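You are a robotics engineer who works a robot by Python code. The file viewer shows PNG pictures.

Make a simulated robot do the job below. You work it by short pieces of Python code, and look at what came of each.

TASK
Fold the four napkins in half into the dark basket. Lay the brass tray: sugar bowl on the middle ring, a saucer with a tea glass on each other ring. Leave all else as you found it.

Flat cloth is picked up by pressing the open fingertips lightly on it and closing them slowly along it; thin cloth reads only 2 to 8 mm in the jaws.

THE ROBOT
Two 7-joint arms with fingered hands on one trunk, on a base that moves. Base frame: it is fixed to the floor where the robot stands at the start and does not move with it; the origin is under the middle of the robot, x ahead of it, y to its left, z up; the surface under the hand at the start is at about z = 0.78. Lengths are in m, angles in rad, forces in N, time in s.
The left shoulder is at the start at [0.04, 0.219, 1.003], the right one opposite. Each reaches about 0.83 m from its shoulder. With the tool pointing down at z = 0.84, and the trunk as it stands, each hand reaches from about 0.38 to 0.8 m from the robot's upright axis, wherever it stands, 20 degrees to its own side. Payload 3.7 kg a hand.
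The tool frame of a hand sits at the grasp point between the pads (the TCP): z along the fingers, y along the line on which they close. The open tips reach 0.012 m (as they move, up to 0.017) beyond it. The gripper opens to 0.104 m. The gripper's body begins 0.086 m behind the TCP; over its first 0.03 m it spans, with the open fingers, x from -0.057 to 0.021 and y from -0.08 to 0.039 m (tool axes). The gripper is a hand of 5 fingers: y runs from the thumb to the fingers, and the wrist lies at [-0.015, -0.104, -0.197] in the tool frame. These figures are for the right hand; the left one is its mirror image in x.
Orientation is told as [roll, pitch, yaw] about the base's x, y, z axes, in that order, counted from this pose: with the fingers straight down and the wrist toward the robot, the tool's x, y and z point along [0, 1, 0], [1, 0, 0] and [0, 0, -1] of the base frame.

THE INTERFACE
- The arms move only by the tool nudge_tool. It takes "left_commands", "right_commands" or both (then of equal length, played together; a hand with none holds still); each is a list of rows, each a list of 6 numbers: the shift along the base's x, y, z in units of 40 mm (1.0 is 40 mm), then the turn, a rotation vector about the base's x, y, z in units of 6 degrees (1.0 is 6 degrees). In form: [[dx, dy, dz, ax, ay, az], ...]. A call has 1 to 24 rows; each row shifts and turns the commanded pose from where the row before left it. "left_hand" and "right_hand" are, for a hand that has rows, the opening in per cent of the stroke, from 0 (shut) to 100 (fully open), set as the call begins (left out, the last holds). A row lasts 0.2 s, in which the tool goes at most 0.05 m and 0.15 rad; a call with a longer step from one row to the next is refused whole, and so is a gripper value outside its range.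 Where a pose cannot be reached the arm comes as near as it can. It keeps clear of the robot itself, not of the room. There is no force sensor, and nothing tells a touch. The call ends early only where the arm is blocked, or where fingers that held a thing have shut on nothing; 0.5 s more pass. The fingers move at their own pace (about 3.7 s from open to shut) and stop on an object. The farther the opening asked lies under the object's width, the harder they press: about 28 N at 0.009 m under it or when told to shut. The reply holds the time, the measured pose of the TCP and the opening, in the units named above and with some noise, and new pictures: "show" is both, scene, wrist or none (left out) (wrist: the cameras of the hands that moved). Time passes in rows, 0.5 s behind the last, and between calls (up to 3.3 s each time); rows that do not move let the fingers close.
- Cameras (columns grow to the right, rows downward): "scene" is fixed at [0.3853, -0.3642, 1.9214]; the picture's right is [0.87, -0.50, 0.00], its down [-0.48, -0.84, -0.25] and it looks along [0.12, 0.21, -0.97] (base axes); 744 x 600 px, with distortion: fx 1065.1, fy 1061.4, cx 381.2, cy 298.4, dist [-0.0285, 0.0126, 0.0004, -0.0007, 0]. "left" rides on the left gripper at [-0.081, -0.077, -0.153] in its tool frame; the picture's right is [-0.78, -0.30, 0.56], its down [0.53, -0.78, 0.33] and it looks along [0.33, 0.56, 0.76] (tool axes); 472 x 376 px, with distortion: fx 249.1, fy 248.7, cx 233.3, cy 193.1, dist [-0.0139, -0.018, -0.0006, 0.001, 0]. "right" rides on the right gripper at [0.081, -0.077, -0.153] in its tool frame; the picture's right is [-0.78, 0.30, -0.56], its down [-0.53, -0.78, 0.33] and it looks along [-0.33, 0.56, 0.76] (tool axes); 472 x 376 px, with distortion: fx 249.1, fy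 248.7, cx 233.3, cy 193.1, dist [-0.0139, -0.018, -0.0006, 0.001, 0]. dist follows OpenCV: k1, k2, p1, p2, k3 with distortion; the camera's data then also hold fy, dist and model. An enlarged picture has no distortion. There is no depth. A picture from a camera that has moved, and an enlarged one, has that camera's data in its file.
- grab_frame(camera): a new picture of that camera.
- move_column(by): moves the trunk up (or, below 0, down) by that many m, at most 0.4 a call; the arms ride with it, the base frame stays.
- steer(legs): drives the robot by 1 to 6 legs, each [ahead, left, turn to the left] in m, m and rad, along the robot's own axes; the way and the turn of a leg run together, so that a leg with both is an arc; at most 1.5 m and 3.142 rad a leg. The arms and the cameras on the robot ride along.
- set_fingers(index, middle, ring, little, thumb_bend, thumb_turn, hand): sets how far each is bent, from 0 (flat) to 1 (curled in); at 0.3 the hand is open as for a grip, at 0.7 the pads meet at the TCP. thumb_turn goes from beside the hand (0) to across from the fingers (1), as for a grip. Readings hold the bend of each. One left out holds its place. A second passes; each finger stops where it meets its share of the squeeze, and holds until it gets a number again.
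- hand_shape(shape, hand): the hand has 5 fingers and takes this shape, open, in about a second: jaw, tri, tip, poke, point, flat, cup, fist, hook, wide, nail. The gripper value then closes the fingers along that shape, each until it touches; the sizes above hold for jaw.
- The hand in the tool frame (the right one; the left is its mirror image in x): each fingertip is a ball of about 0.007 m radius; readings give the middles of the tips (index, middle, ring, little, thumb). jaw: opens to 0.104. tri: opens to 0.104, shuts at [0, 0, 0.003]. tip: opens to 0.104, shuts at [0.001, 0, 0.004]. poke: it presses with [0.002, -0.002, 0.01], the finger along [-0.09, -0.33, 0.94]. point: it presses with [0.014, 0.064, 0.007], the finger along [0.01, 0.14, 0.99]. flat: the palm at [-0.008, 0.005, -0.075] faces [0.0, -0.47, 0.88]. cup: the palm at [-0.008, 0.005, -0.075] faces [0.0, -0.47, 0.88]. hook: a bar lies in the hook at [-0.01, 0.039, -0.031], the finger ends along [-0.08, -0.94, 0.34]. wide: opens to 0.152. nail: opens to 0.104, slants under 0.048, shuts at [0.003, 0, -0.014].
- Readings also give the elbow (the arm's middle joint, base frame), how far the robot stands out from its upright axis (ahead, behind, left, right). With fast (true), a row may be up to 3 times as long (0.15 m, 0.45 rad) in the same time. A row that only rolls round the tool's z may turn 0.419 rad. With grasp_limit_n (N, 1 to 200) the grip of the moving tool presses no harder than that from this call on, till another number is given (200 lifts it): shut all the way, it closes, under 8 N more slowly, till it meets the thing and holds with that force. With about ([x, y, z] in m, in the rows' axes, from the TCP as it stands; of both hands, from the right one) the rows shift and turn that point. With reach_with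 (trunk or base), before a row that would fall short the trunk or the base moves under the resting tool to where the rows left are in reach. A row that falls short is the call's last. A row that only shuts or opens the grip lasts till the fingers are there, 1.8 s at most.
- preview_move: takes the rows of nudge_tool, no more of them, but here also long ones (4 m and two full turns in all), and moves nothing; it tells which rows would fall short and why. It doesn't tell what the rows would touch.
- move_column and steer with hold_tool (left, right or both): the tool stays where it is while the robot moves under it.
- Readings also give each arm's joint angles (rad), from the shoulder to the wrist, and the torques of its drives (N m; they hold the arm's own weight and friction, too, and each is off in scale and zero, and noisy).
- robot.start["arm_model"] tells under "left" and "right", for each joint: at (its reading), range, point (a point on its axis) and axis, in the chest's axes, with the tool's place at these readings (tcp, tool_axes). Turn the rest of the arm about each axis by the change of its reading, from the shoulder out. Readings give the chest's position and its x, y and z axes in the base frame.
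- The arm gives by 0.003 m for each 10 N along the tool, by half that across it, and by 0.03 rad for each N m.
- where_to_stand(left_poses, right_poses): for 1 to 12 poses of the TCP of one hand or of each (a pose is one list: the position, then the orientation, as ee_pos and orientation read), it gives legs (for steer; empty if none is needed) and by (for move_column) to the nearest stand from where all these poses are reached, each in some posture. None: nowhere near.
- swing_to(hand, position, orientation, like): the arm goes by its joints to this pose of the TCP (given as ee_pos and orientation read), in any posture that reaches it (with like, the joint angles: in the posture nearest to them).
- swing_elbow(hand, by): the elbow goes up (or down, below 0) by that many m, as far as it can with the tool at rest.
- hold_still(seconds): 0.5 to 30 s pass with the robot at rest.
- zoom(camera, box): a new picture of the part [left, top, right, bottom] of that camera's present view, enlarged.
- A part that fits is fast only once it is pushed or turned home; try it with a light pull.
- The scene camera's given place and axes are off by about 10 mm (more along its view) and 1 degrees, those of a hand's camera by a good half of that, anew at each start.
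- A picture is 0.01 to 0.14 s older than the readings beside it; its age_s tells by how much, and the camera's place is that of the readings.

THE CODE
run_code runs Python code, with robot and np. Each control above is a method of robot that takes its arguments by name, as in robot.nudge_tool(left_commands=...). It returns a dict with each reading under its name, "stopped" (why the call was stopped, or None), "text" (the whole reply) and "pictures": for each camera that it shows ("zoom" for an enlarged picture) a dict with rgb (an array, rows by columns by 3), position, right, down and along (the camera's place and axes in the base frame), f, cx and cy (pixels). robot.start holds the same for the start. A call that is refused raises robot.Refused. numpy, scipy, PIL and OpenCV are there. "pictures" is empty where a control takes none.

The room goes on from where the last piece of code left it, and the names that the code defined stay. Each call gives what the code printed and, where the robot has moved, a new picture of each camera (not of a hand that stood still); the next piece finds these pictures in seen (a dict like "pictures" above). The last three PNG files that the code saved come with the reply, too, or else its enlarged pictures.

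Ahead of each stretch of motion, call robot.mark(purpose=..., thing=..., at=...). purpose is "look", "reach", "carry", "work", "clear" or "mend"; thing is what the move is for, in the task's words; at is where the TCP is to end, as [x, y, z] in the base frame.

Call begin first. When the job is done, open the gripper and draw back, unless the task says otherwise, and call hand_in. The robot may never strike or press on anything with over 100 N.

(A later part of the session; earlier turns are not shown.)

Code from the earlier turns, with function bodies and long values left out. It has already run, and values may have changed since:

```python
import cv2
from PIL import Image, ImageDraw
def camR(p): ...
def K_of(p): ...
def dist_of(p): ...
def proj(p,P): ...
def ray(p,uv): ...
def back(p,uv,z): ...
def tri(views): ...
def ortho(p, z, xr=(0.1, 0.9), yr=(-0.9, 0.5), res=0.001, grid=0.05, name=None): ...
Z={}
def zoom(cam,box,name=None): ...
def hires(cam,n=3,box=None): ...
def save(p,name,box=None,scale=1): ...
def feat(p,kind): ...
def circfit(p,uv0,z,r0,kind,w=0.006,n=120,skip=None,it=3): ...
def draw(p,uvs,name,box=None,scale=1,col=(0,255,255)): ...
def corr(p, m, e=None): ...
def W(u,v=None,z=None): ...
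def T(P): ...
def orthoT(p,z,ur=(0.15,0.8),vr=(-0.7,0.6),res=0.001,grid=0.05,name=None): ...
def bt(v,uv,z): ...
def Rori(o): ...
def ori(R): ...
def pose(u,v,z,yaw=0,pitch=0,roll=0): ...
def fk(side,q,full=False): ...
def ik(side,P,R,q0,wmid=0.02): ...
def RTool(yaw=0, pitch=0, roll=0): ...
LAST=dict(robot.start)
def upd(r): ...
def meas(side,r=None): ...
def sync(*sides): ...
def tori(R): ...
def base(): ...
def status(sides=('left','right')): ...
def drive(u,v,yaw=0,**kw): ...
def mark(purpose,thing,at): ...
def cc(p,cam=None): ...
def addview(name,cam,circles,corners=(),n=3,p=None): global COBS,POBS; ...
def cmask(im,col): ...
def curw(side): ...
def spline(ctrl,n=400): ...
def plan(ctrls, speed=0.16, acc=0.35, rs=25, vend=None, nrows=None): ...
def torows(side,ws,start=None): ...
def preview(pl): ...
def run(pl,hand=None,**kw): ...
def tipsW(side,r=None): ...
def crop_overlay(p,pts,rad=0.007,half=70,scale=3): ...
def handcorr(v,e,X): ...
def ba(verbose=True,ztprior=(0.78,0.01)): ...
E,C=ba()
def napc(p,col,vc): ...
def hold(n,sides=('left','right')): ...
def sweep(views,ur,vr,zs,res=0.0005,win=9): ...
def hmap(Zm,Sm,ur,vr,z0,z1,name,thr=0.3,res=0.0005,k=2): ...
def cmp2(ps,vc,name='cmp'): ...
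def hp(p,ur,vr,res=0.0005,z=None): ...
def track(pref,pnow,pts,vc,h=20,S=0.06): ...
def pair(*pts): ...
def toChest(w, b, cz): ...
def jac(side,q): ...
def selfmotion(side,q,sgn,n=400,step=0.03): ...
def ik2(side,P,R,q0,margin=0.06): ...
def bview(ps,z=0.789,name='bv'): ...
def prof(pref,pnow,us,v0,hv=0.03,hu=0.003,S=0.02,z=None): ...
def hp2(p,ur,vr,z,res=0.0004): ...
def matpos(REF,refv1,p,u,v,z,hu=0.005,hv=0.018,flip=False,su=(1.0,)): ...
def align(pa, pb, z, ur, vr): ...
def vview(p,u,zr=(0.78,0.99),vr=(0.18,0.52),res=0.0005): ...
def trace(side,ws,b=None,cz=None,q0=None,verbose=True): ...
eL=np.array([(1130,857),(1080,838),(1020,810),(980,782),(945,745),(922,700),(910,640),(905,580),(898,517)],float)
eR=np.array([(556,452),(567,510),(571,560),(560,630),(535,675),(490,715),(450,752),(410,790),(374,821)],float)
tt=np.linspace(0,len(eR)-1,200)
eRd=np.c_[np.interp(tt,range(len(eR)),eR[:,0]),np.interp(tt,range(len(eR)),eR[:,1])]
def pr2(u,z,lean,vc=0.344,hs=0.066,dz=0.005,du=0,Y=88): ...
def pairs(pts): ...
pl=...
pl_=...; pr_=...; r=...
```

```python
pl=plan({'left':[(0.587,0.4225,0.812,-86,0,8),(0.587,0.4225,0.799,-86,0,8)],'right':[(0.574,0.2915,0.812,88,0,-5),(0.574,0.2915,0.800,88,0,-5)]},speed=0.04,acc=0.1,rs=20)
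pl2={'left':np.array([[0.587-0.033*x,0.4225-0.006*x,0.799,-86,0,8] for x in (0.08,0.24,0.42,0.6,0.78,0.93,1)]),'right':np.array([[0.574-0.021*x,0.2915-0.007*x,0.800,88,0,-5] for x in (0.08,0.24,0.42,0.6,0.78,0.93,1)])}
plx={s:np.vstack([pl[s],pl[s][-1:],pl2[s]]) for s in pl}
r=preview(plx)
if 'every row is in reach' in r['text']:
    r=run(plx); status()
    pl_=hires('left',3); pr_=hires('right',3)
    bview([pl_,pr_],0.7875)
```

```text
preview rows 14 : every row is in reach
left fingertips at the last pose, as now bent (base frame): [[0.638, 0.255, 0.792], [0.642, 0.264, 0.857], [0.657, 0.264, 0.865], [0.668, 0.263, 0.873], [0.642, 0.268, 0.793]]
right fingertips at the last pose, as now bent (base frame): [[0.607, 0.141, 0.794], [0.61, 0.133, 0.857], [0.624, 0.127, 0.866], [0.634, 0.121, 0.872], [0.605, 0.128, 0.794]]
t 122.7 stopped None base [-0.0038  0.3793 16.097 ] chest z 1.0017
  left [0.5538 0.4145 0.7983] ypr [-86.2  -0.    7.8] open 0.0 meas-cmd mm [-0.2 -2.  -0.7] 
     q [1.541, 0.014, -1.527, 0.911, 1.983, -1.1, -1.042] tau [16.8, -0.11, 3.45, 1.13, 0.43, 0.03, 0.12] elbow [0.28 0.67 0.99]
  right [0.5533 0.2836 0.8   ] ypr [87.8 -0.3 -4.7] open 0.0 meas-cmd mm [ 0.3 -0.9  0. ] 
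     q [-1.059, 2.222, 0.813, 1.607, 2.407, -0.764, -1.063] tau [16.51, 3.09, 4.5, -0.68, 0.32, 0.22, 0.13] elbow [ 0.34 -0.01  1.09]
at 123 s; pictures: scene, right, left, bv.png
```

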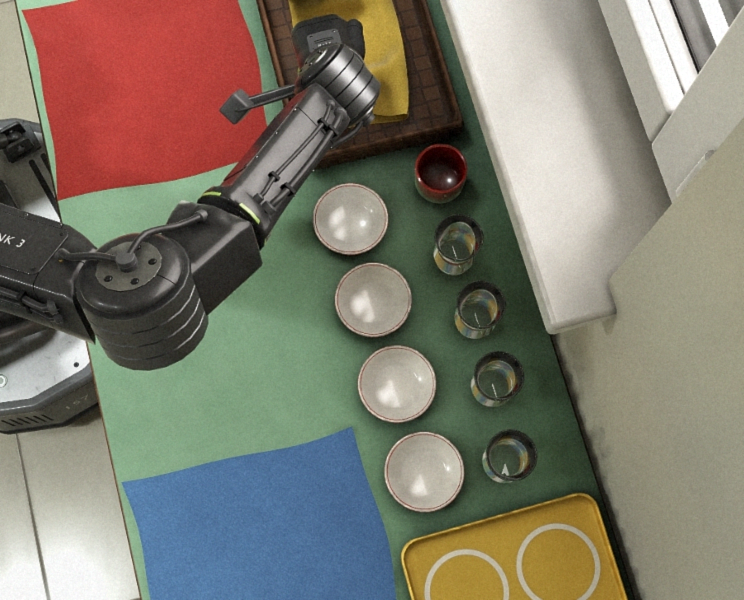

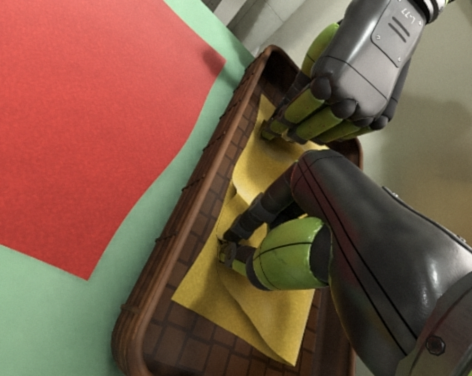

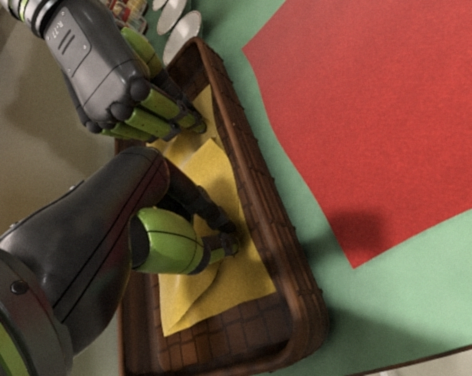

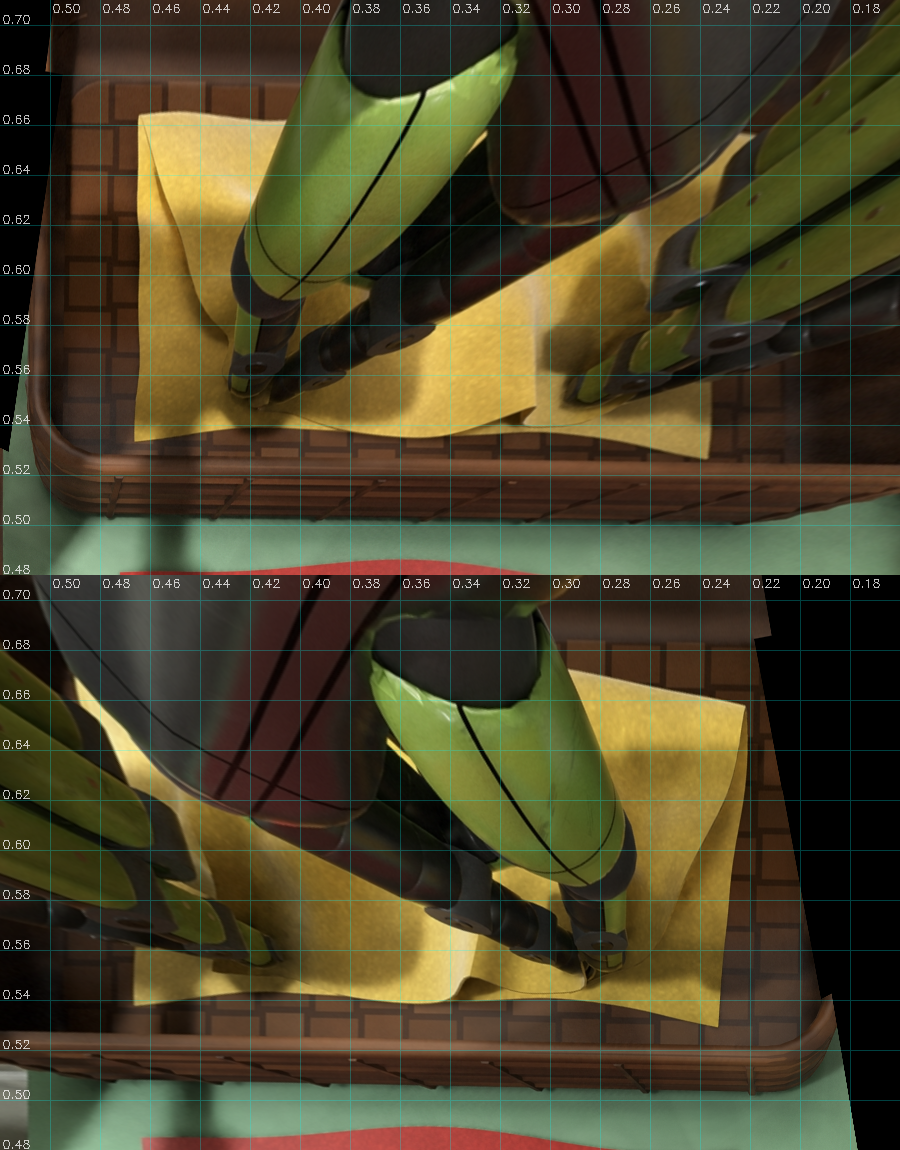

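```python
pl=plan({'left':[(0.553,0.417,0.808,-86,0,8),(0.552,0.4225,0.809,-86,0,8)],'right':[(0.552,0.284,0.809,88,0,-5),(0.550,0.2785,0.810,88,0,-5)]},speed=0.04,acc=0.1,rs=20)
r=run(pl)
mark('clear','yellow napkin',(0.548,0.35,0.85))
n=10
a=curw('left'); b_=curw('right')
zz=[0,0,0,0,0.001,0.004,0.011,0.022,0.034,0.04]; oo=[0.001,0.003,0.006,0.009,0.012,0.015,0.017,0.018,0.018,0.018]
L=np.array([a+[-0.002*i/n,oo[i],zz[i],0,0,0] for i in range(n)]); Rr=np.array([b_+[-0.002*i/n,-oo[i],zz[i],0,0,0] for i in range(n)])
r=run({'left':L,'right':Rr},hand=46); status()
pl_=hires('left',3); pr_=hires('right',3)
save(pl_,'L'); save(pr_,'R'); bview([pl_,pr_],0.7875)
```

```text
t 126.1 stopped None base [-0.0039  0.3793 16.097 ] chest z 1.0018
  left [0.5507 0.4385 0.8472] ypr [-86.2  -0.    7.7] open 0.0473 meas-cmd mm [ 0.5 -2.  -1.8] 
     q [1.621, 0.075, -1.499, 0.948, 2.025, -1.176, -1.025] tau [18.84, 0.16, 4.85, 0.54, 0.67, 0.39, 0.07] elbow [0.28 0.69 1.02]
  right [0.5484 0.2587 0.848 ] ypr [87.8 -0.3 -4.7] open 0.0473 meas-cmd mm [ 0.2 -1.8 -2. ] 
     q [-0.937, 2.154, 0.819, 1.618, 2.402, -0.901, -1.038] tau [17.5, 4.22, 6.41, -1.7, 0.42, 0.41, 0.11] elbow [ 0.32 -0.02  1.1 ]
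at 126 s; pictures: scene, right, left, L.png, R.png, bv.png
```

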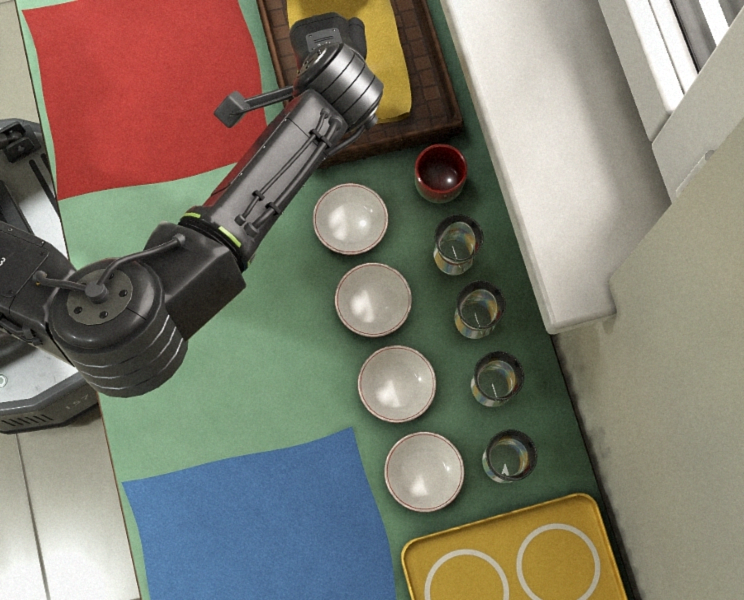

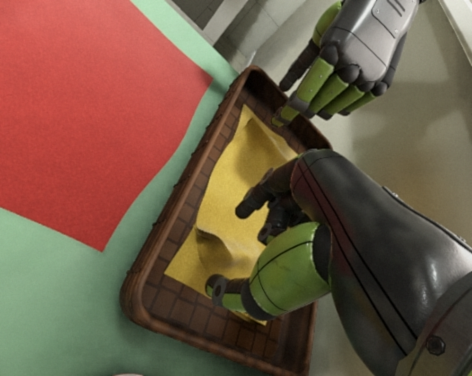

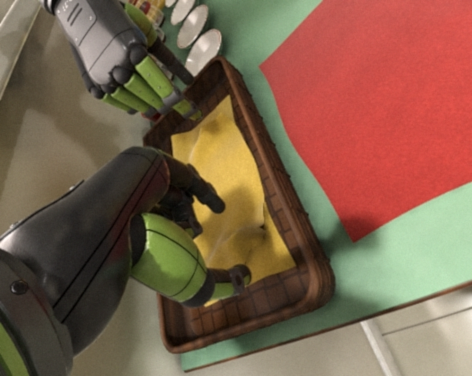

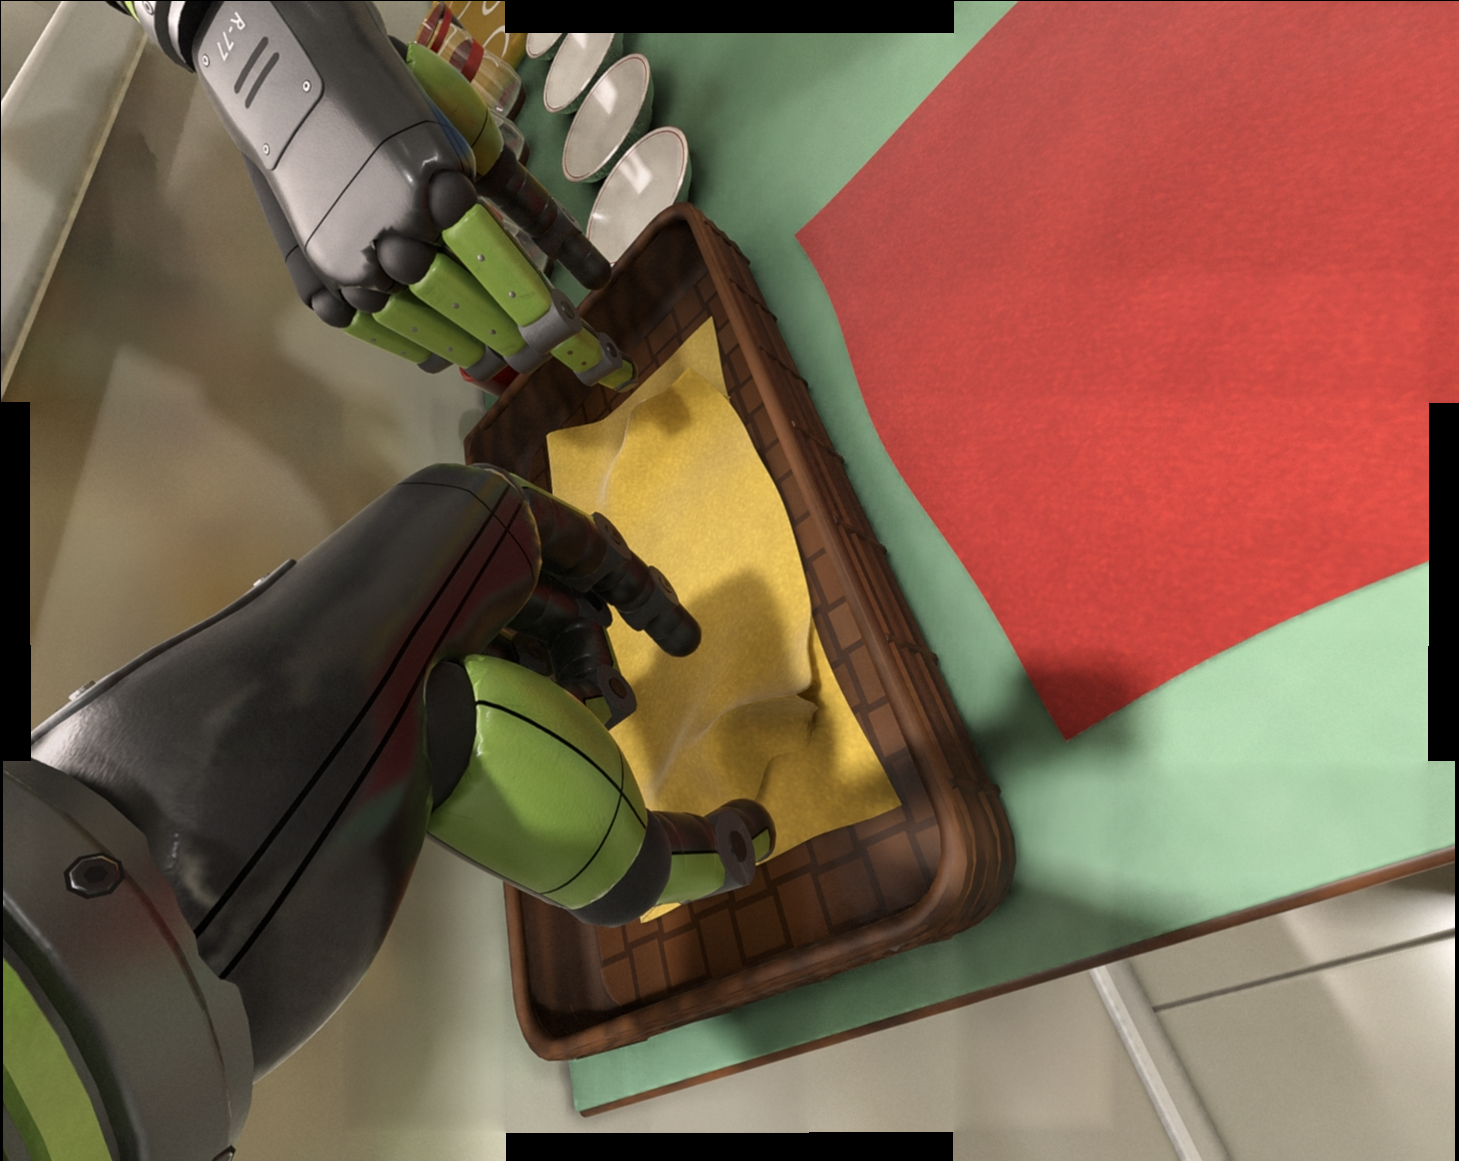

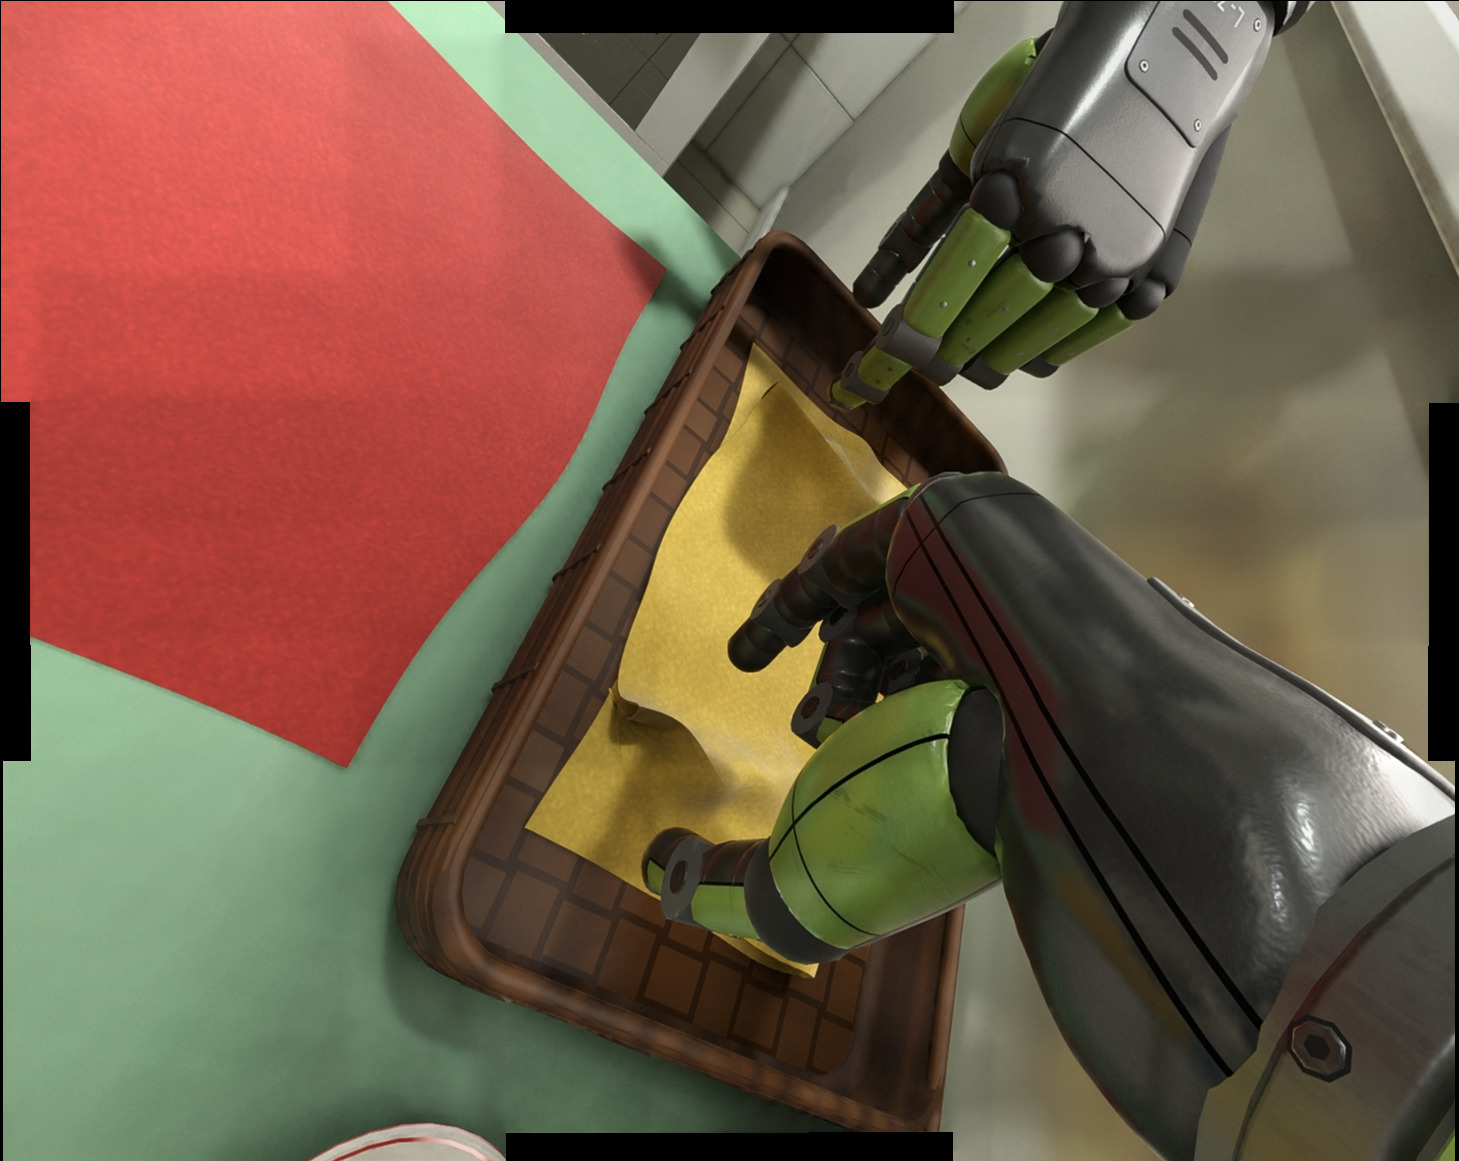

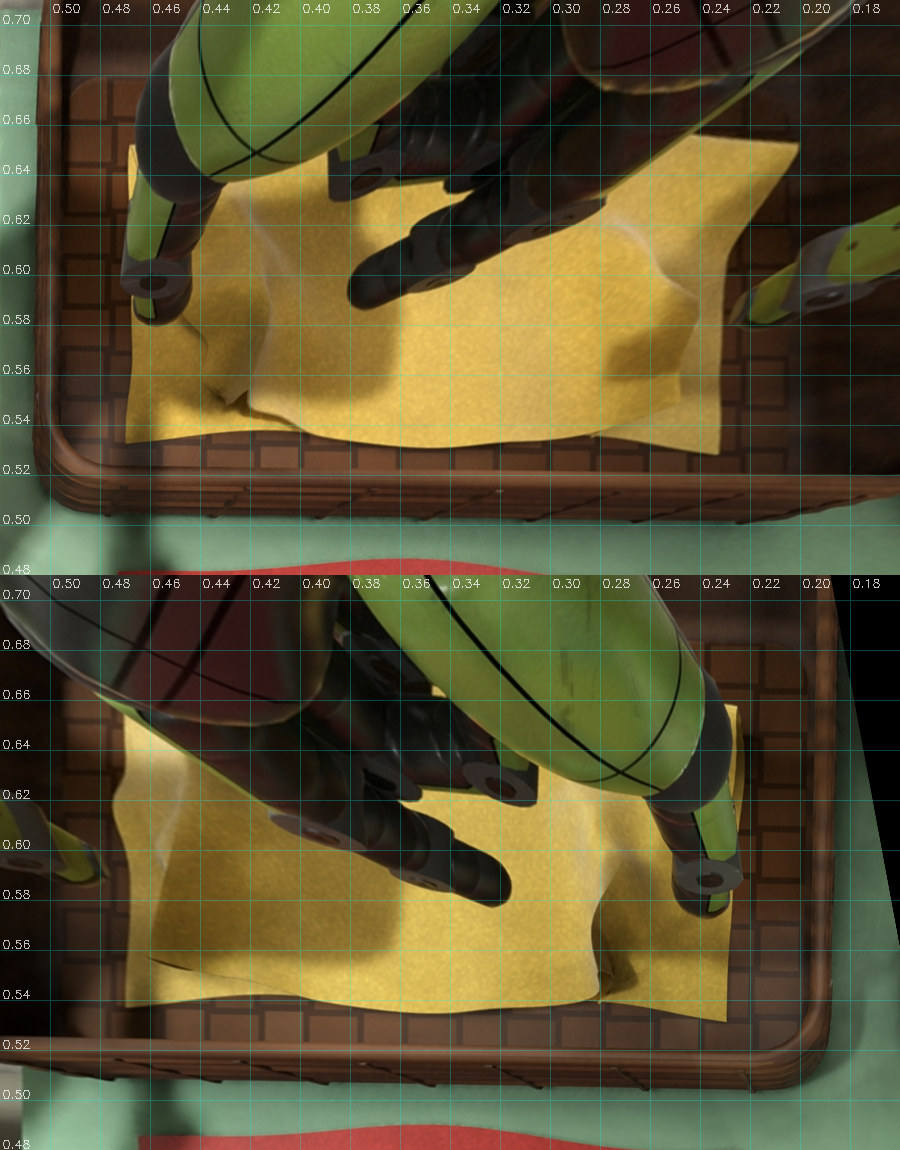

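```python
a=zoom('left',[215,190,295,270]); b=zoom('right',[165,195,245,275]); c=zoom('left',[175,95,255,175]); d=zoom('right',[215,105,295,185])
Image.fromarray(np.vstack([np.hstack([cv2.resize(x['rgb'],None,fx=1.6,fy=1.6,interpolation=cv2.INTER_CUBIC) for x in (a,b)]),np.hstack([cv2.resize(x['rgb'],None,fx=1.6,fy=1.6,interpolation=cv2.INTER_CUBIC) for x in (d,c)])])).save('z4.png')
```

```text
at 126 s; pictures: z4.png
```

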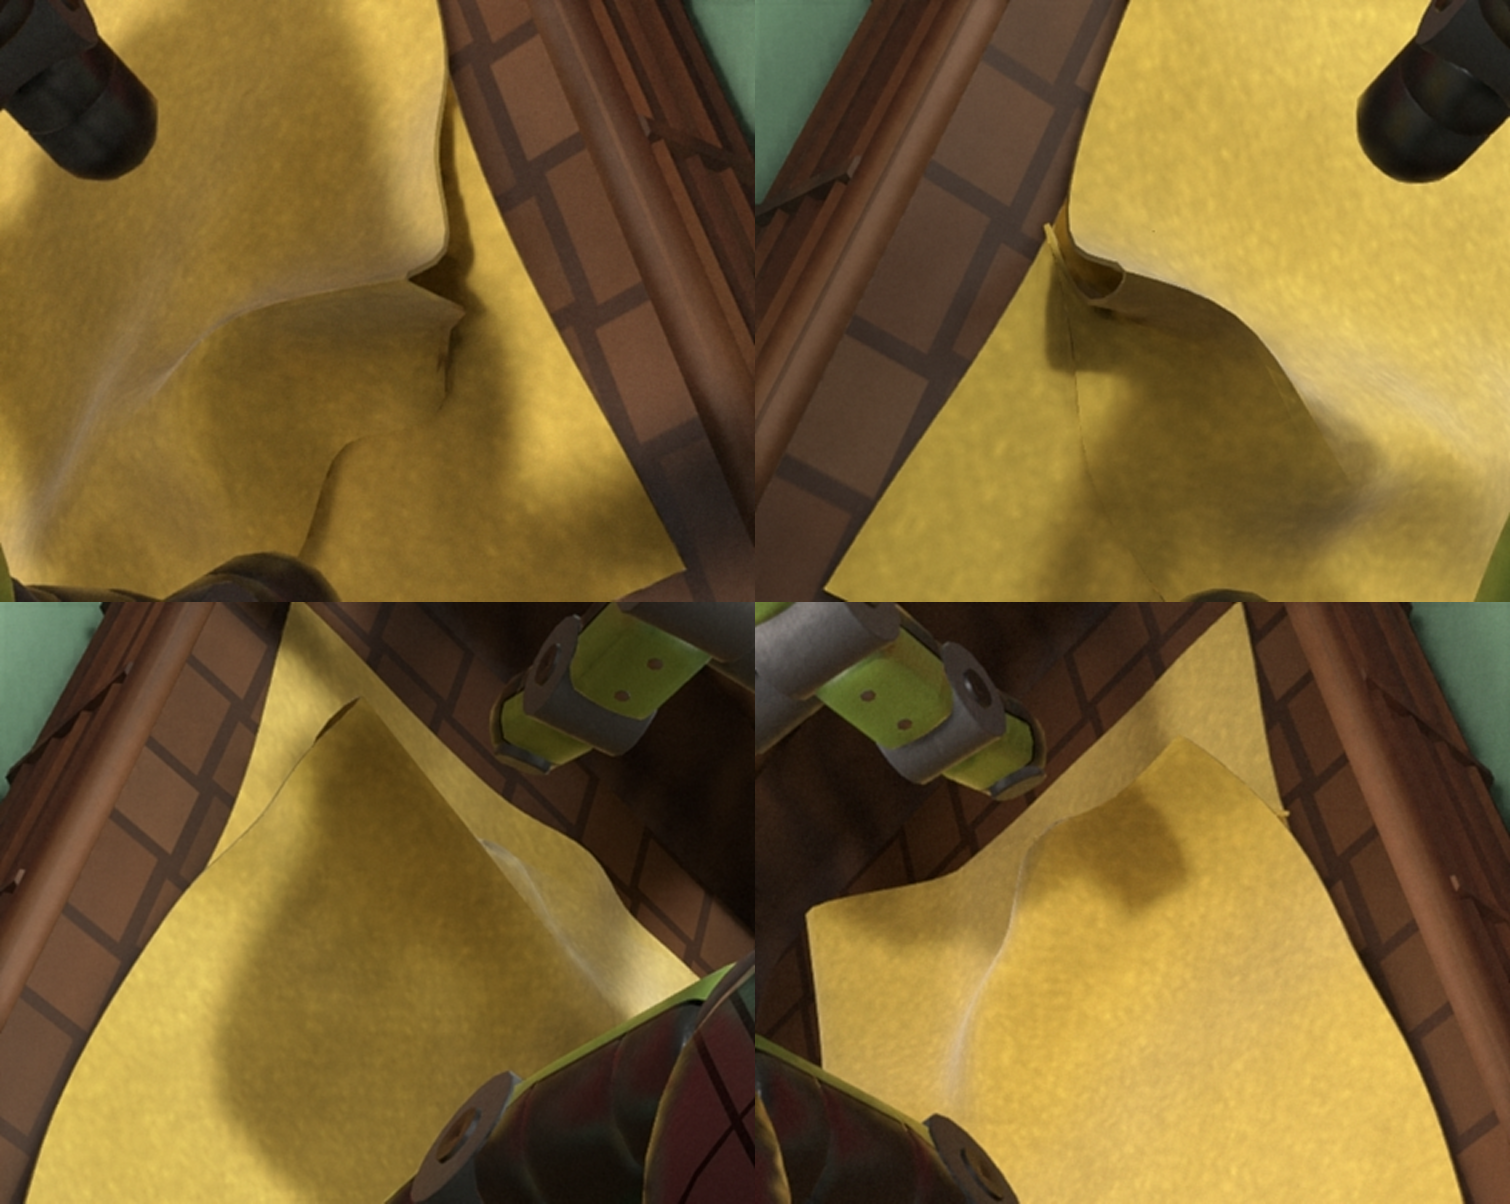

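```python
for p,cam in ((a,'left'),(b,'right'),(c,'left'),(d,'right')): p['cam']=cam
print(a['rgb'].shape)
w_=a['rgb'].shape[1]*1.6; h_=a['rgb'].shape[0]*1.6
def px(x,y): return ((x%w_)/1.6,(y%h_)/1.6)
print('left flap edge');  [print(bt(cc(a),px(*q),0.789)) for q in [(463,316),(448,350),(442,408),(355,440),(330,470),(302,550)]]
print('right flap edge'); [print(bt(cc(b),px(*q),0.789)) for q in [(1047,226),(1072,345),(1082,440),(1090,485),(1125,550),(1150,590)]]
for A,qa,B,qb in [(a,(408,277),d,(360,698)),(a,(230,318),d,(485,843)),(b,(1120,265),c,(1180,738)),(b,(1255,335),c,(1050,820)),(b,(1047,226),c,(1285,815))]:
    X,res=tri([(cc(A),px(*qa)),(cc(B),px(*qb))]); print(T(X).round(4),np.round(res,4))
print(T(tipsW('left')).round(4)[[0,4]]); print(T(tipsW('right')).round(4)[[0,4]])
```

```text
(376, 472, 3)
left flap edge
[[0.5475 0.4305 0.789 ]]
[[0.5513 0.4334 0.789 ]]
[[0.555  0.4398 0.789 ]]
[[0.5691 0.4378 0.789 ]]
[[0.5743 0.4397 0.789 ]]
[[0.5824 0.4474 0.789 ]]
right flap edge
[[0.5385 0.2799 0.789 ]]
[[0.548  0.2679 0.789 ]]
[[0.5541 0.2579 0.789 ]]
[[0.5574 0.2535 0.789 ]]
[[0.5652 0.2484 0.789 ]]
[[0.5704 0.2455 0.789 ]]
[0.544  0.4309 0.8094] [0.0021 0.0021]
[0.5726 0.4226 0.8104] [0.0042 0.0042]
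[0.5408 0.2729 0.8058] [0.0011 0.0011]
[0.5627 0.2729 0.8109] [0.0024 0.0024]
[0.5384 0.2811 0.7857] [0.0014 0.0014]
[[0.553  0.4077 0.8436]
 [0.5498 0.47   0.8443]]
[[0.549  0.2891 0.8439]
 [0.5478 0.227  0.8458]]
at 126 s; pictures: none, as the robot has not moved
```

```python
mark('mend','yellow napkin',(0.56,0.35,0.803))
pl=plan({'left':[(0.562,0.420,0.83,-86,5,8),(0.565,0.411,0.812,-86,8,8),(0.565,0.4035,0.8075,-86,8,8),(0.565,0.4035,0.8025,-86,8,8)],
         'right':[(0.557,0.278,0.83,88,5,-5),(0.560,0.287,0.813,88,8,-5),(0.560,0.2926,0.809,88,8,-5),(0.560,0.2926,0.804,88,8,-5)]},speed=0.05,acc=0.1,rs=20)
r=preview(pl)
if 'every row is in reach' in r['text']:
    r=run(pl); status()
    print(T(tipsW('left')).round(4)[[0,4]]); print(T(tipsW('right')).round(4)[[0,4]])
    a=zoom('left',[190,190,290,270]); b=zoom('right',[180,195,280,275])
    Image.fromarray(np.hstack([cv2.resize(x['rgb'],None,fx=1.5,fy=1.5,interpolation=cv2.INTER_CUBIC) for x in (a,b)])).save('z2.png')
```

```text
preview rows 9 : every row is in reach
left fingertips at the last pose, as now bent (base frame): [[0.643, 0.216, 0.801], [0.652, 0.257, 0.848], [0.668, 0.258, 0.857], [0.678, 0.259, 0.866], [0.654, 0.278, 0.794]]
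right fingertips at the last pose, as now bent (base frame): [[0.625, 0.171, 0.802], [0.618, 0.131, 0.849], [0.631, 0.122, 0.857], [0.64, 0.117, 0.865], [0.607, 0.112, 0.795]]
t 128.4 stopped None base [-0.0039  0.3793 16.097 ] chest z 1.0018
  left [0.5649 0.4017 0.8011] ypr [-85.8   7.9   7.7] open 0.0473 meas-cmd mm [-0.1 -1.8 -1.4] 
     q [1.48, 0.005, -1.44, 0.845, 2.03, -1.075, -1.131] tau [18.36, -0.41, 4.43, 1.34, 0.7, 0.52, 0.1] elbow [0.28 0.67 0.98]
  right [0.5599 0.2916 0.8035] ypr [87.9  7.6 -4.8] open 0.048 meas-cmd mm [-0.1 -1.  -0.5] 
     q [-1.148, 2.162, 0.911, 1.578, 2.512, -0.747, -1.194] tau [16.01, 2.83, 5.48, -1.2, 0.43, 0.32, 0.02] elbow [ 0.33 -0.02  1.07]
[[0.5674 0.3707 0.8018]
 [0.5639 0.4325 0.7939]]
[[0.5604 0.3224 0.8036]
 [0.5596 0.2603 0.7962]]
at 128 s; pictures: scene, right, left, z2.png
```

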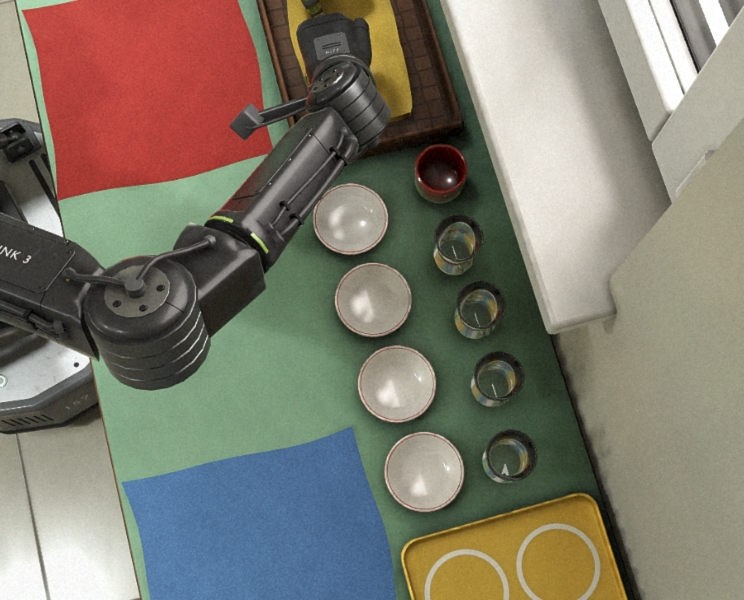

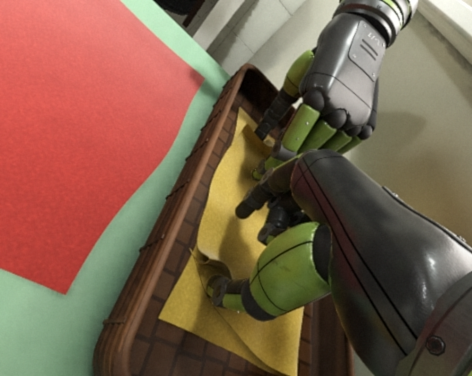

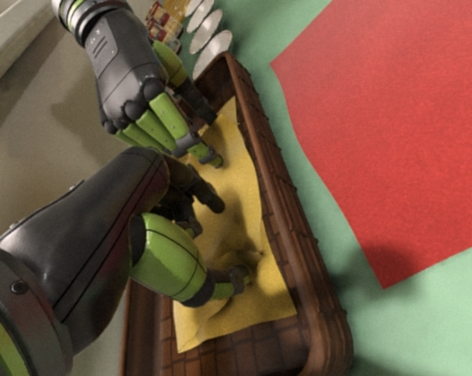

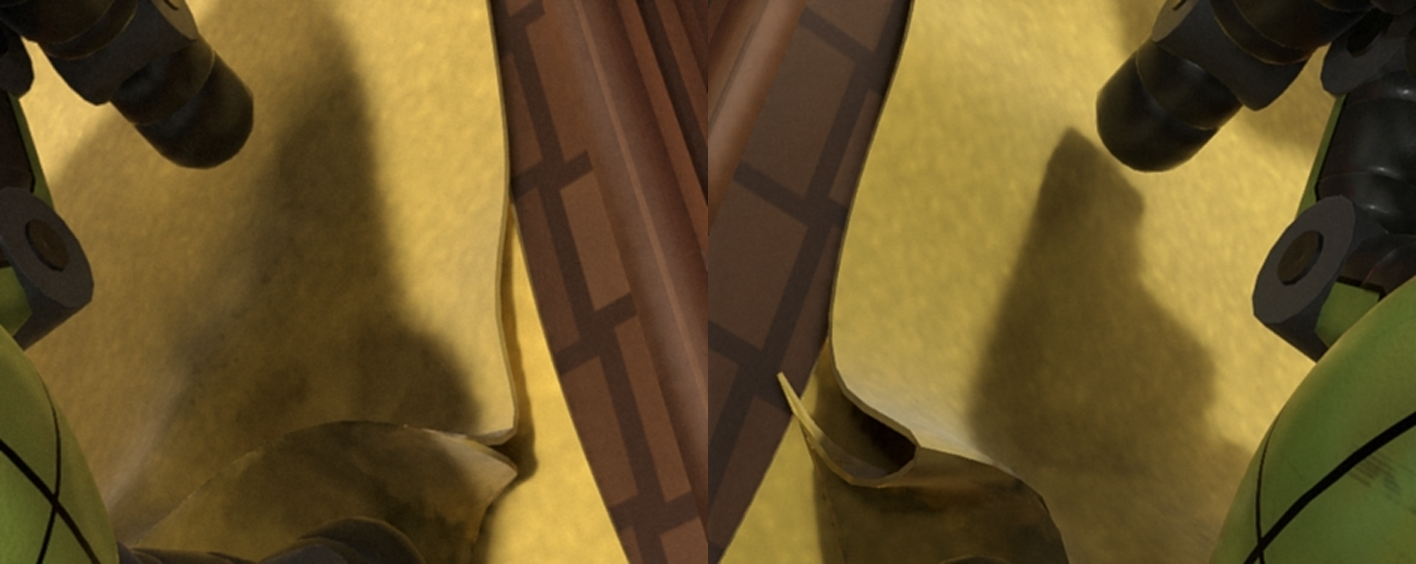

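```python
a=curw('left'); b_=curw('right')
xs=[0,0.06,0.2,0.36,0.52,0.68,0.84,0.96,1]
L=np.array([a+[-0.004*x,0.030*x,-0.0007,0,0,0] for x in xs]); Rr=np.array([b_+[-0.002*x,-0.028*x,0,0,0,0] for x in xs])
r=run({'left':L,'right':Rr}); status()
pl_=hires('left',3); pr_=hires('right',3)
bview([pl_,pr_],0.7885)
a=zoom('left',[185,200,295,310]); b=zoom('right',[170,205,280,315])
Image.fromarray(np.hstack([cv2.resize(x['rgb'],None,fx=1.5,fy=1.5,interpolation=cv2.INTER_CUBIC) for x in (a,b)])).save('z2.png')
```

```text
t 130.7 stopped None base [-0.0039  0.3793 16.097 ] chest z 1.0019
  left [0.561  0.4313 0.8016] ypr [-85.8   7.8   7.7] open 0.0477 meas-cmd mm [ 0.  -2.2 -0.2] 
     q [1.485, 0.084, -1.456, 0.902, 2.061, -1.082, -1.152] tau [18.08, -0.27, 3.91, 0.13, 0.43, 0.18, -0.02] elbow [0.28 0.69 0.98]
  right [0.5576 0.2637 0.8033] ypr [87.9  7.6 -4.9] open 0.0484 meas-cmd mm [-0.4 -0.9 -0.7] 
     q [-1.138, 2.094, 0.908, 1.578, 2.505, -0.796, -1.236] tau [15.25, 2.6, 5.47, -1.3, 0.26, 0.15, 0.09] elbow [ 0.32 -0.03  1.06]
at 131 s; pictures: scene, right, left, bv.png, z2.png
```

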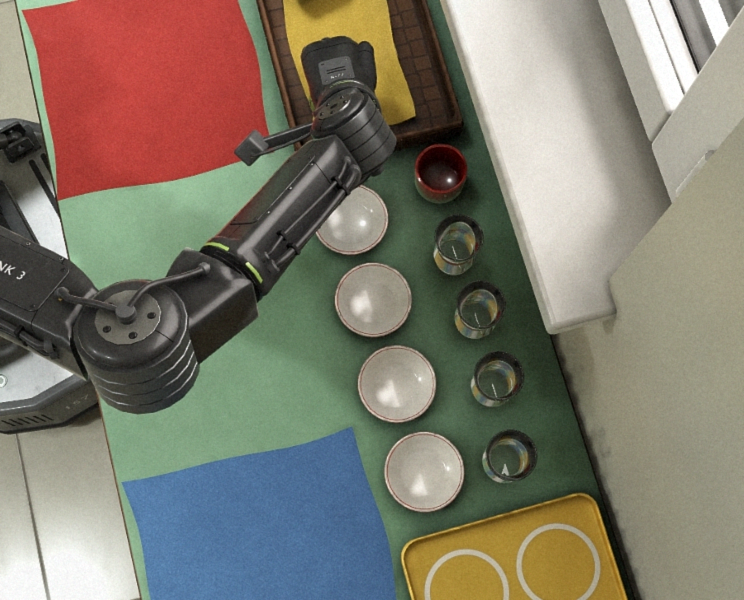

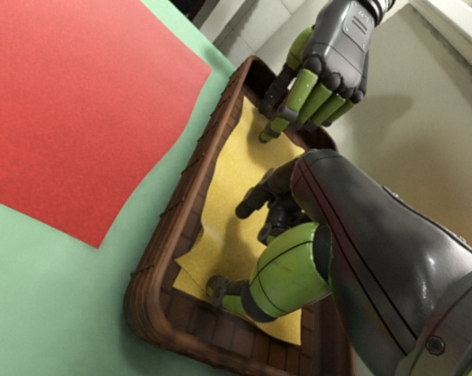

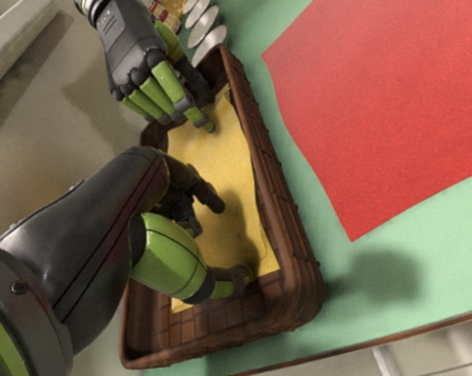

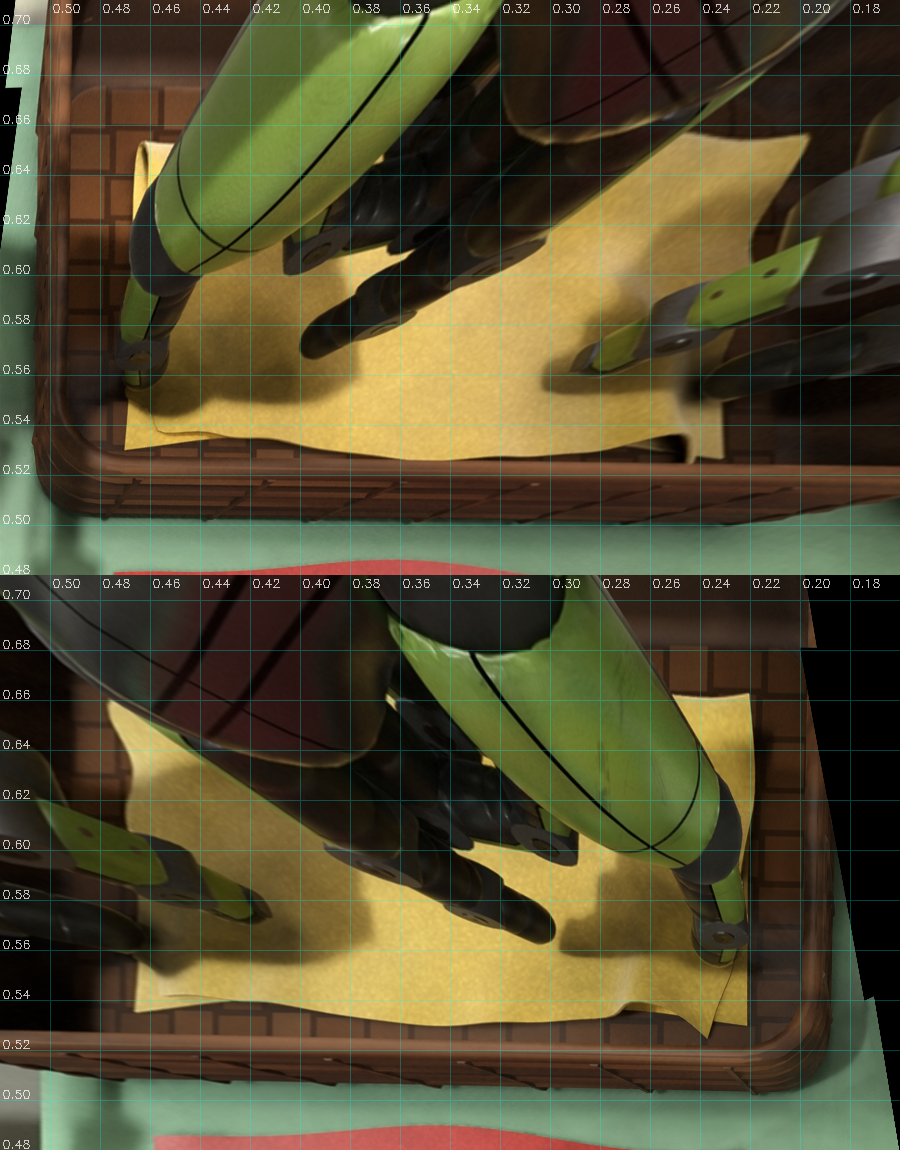

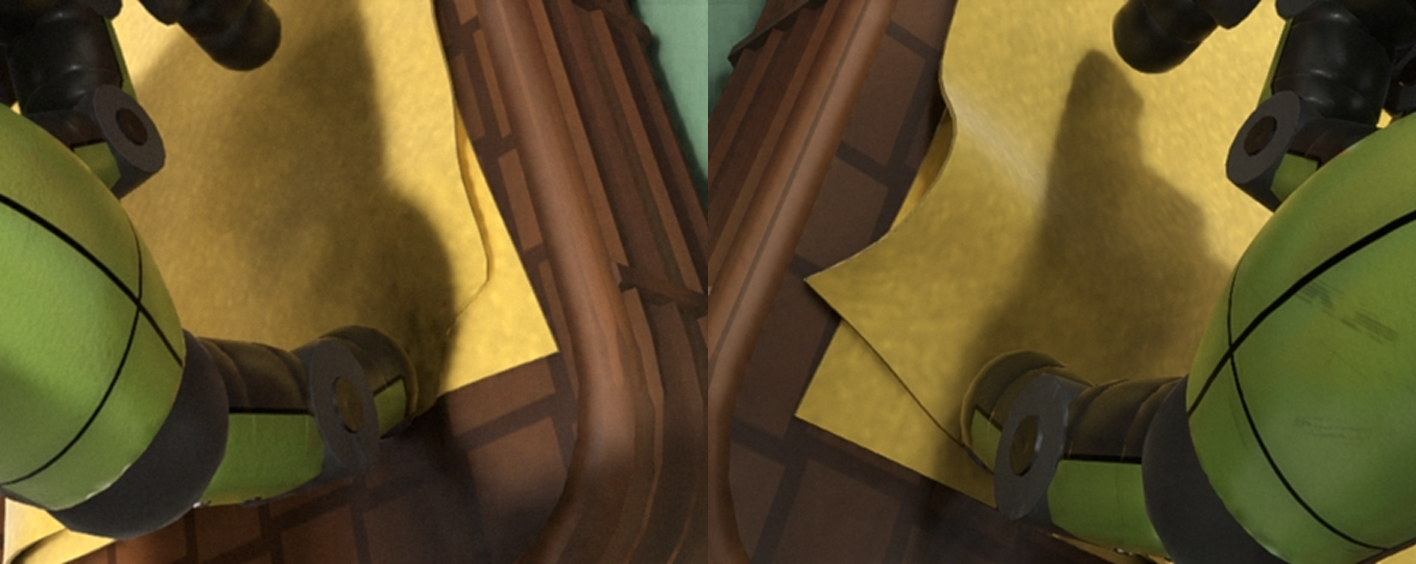

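```python
print(list(C.keys()), list(Z.keys()))
print({k:v for k,v in LAST.items() if 'stand' in k or 'out' in k})
for s,sg in (('left',1),('right',-1)):
    ws=[(0.55,0.35+sg*0.09,0.86,-sg*70,0,0),(0.48,0.35+sg*0.096,0.88,-sg*35,0,-sg*4),(0.40,0.348+sg*0.096,0.85,-sg*5,0,-sg*8),(0.358,0.348+sg*0.096,0.79,0,0,-sg*8),(0.37,0.348+sg*0.096,0.92,0,0,-sg*8),(0.5,0.348+sg*0.096,0.91,0,0,-sg*8),(0.648,0.348+sg*0.096,0.805,0,2,-sg*8)]
    trace(s,ws)
pl=plan({s:[(0.56,0.35+sg*0.085,0.84,-sg*85,4,0),(0.48,0.35+sg*0.096,0.89,-sg*45,0,-sg*4),(0.38,0.348+sg*0.096,0.86,0,0,-sg*8),(0.358,0.348+sg*0.096,0.79,0,0,-sg*8)] for s,sg in (('left',1),('right',-1))},rs=35)
r=preview(pl)
```

```text
['s0', 'l0', 'r0', 's1', 'l1', 'r1', 'l2', 'r2', 's2'] ['z1', 'z2', 'z3', 'zl', 'zr']
{'stands out': [0.63, 0.42, 0.3, 0.56], "left joints allow a turn about the tool's z of": [0.349, -0.698], "right joints allow a turn about the tool's z of": [0.873, -1.047]}
l [  0.55   0.44   0.86 -70.     0.     0.  ] err 0.0000 [ 1.65  0.06 -1.52  0.94  2.   -1.15 -0.69]
l [  0.48    0.446   0.88  -35.      0.     -4.   ] err 0.0000 [ 1.8   0.33 -1.64  1.61  1.57 -0.95  0.48]
l [ 0.4    0.444  0.85  -5.     0.    -8.   ] err 0.0000 [ 1.85  0.37 -1.71  2.07  1.15 -1.18  1.52]
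l [ 0.358  0.444  0.79   0.     0.    -8.   ] err 0.0000 [ 1.73  0.35 -1.79  2.23  0.91 -1.29  1.8 ]
l [ 0.37   0.444  0.92   0.     0.    -8.   ] err 0.0000 [ 1.91  0.38 -1.5   2.12  1.31 -1.4   1.57]
l [ 0.5    0.444  0.91   0.     0.    -8.   ] err 0.0000 [ 1.82  0.24 -1.56  1.62  1.28 -1.25  1.23]
l [ 0.648  0.444  0.805  0.     2.    -8.   ] err 0.0000 [ 1.57 -0.1  -1.62  0.81  1.25 -0.93  0.79]
r [ 0.55  0.26  0.86 70.    0.    0.  ] err 0.0000 [-0.82  2.16  0.68  1.67  2.36 -0.78 -0.69]
r [ 0.48   0.254  0.88  35.     0.     4.   ] err 0.0000 [-0.29  2.25  0.21  2.15  1.81 -0.51  0.52]
r [0.4   0.252 0.85  5.    0.    8.   ] err 0.0228 [-0.38  2.07  0.45  2.45  1.31 -0.99  1.53]
r [0.358 0.252 0.79  0.    0.    8.   ] err 0.0573 [-1.09  1.94  1.03  2.45  1.16 -1.27  1.61]
r [0.37  0.252 0.92  0.    0.    8.   ] err 0.0255 [-1.09  1.91  1.66  2.45  1.54 -1.64  1.53]
r [0.5   0.252 0.91  0.    0.    8.   ] err 0.0000 [-1.09  1.95  1.39  2.18  1.28 -1.38  1.34]
r [0.648 0.252 0.805 0.    2.    8.   ] err 0.0000 [-1.09  2.26  0.84  1.65  1.22 -0.77  1.29]
preview rows 17 : right hand would fall short: row 13, 14, 15, 16, 17 (row 13: joint 4 at its end (1 is at the shoulder); short by 0.005 m and 0.017 rad; the last pose is in reach with the trunk moved by 0.15 m; with reach_with the robot looks for a place from which the rows are in reach)
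left fingertips at the last pose, as now bent (base frame): [[0.487, 0.33, 0.784], [0.458, 0.354, 0.834], [0.459, 0.371, 0.839], [0.461, 0.383, 0.845], [0.426, 0.346, 0.786]]
right fingertips at the last pose, as now bent (base frame): [[0.44, 0.146, 0.784], [0.403, 0.138, 0.833], [0.395, 0.123, 0.839], [0.391, 0.112, 0.844], [0.378, 0.162, 0.785]]
at 131 s; pictures: scene
```

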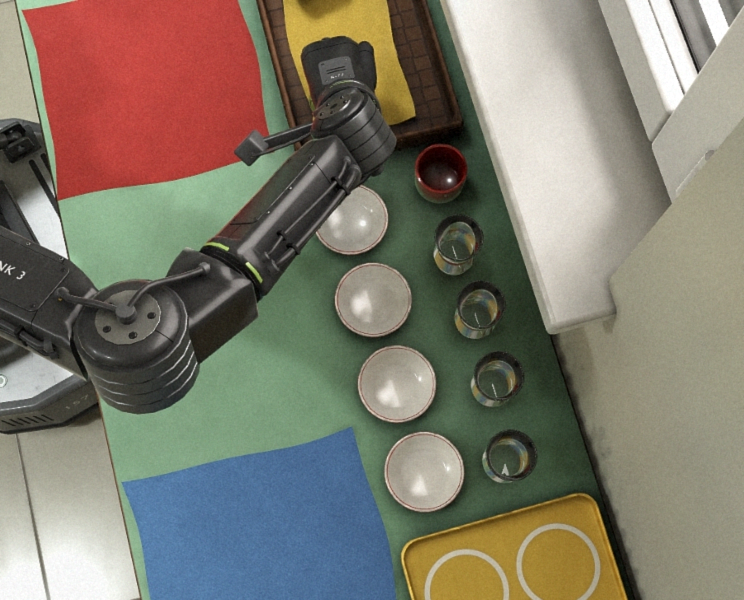

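```python
ims=[]
for k in ['l0','r0','l1','r1']:
    p=C[k]; print(k,p['rgb'].shape,T(p['position']).round(3)); ims.append(cv2.resize(p['rgb'],(730,580),interpolation=cv2.INTER_AREA))
Image.fromarray(np.vstack([np.hstack(ims[:2]),np.hstack(ims[2:])])).save('old.png')
print(robot.start['text'][:3000])
```

```text
l0 (1161, 1459, 3) [0.508 0.06  1.092]
r0 (1161, 1459, 3) [ 0.437 -0.179  1.128]
l1 (1161, 1459, 3) [0.468 0.15  1.091]
r1 (1161, 1459, 3) [ 0.34  -0.063  1.129]
time: 0.0
left_ee_pos: [0.5895, 0.0164, 0.934]
left_orientation: [-0.002, 0.004, 0.004]
left_opening: 0.1036
left_shape: jaw
left_bend: [0.3, 0.3, 0.3, 0.3, 0.3, 0.97]
left_fingertips: [[-0.0059, 0.0588, 0.0033], [0.0106, 0.0589, 0.004], [0.0277, 0.0594, -0.0004], [0.0427, 0.0569, -0.0187], [-0.0002, -0.0583, 0.0021]]
left_joint angles: [1.545, 0.195, -1.086, 1.368, 0.859, -1.7, 0.963]
left_joint torques: [18.24, -0.17, 4.73, 1.52, -0.52, 0.4, -0.02]
left_elbow: [0.355, 0.263, 1.004]
right_ee_pos: [0.4528, -0.3645, 0.9742]
right_orientation: [0.009, -0.003, 0.003]
right_opening: 0.1036
right_shape: jaw
right_bend: [0.3, 0.3, 0.3, 0.3, 0.3, 0.97]
right_fingertips: [[0.0053, 0.0582, 0.0029], [-0.0108, 0.0588, 0.0044], [-0.0286, 0.059, -0.0003], [-0.043, 0.0564, -0.0193], [0.0002, -0.0589, 0.002]]
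right_joint angles: [-0.105, 2.079, 0.326, 1.913, 1.798, -0.998, 0.548]
right_joint torques: [10.51, 7.62, 5.78, -3.61, -0.34, 0.67, 0.1]
right_elbow: [0.076, -0.4928, 1.1599]
trunk travel left (down, up): [-0.24, 0.231]
robot x, y, heading: [-0.0013, -0.0002, -0.0]
stands out: [0.67, 0.42, 0.34, 0.57]
chest position: [0.0014, -0.0016, 1.0025]
chest axes: [[1.0, 0.0, -0.0014], [0.0, 1.0, 0.0016], [0.0014, -0.0016, 1.0]]
at 131 s; pictures: old.png
```

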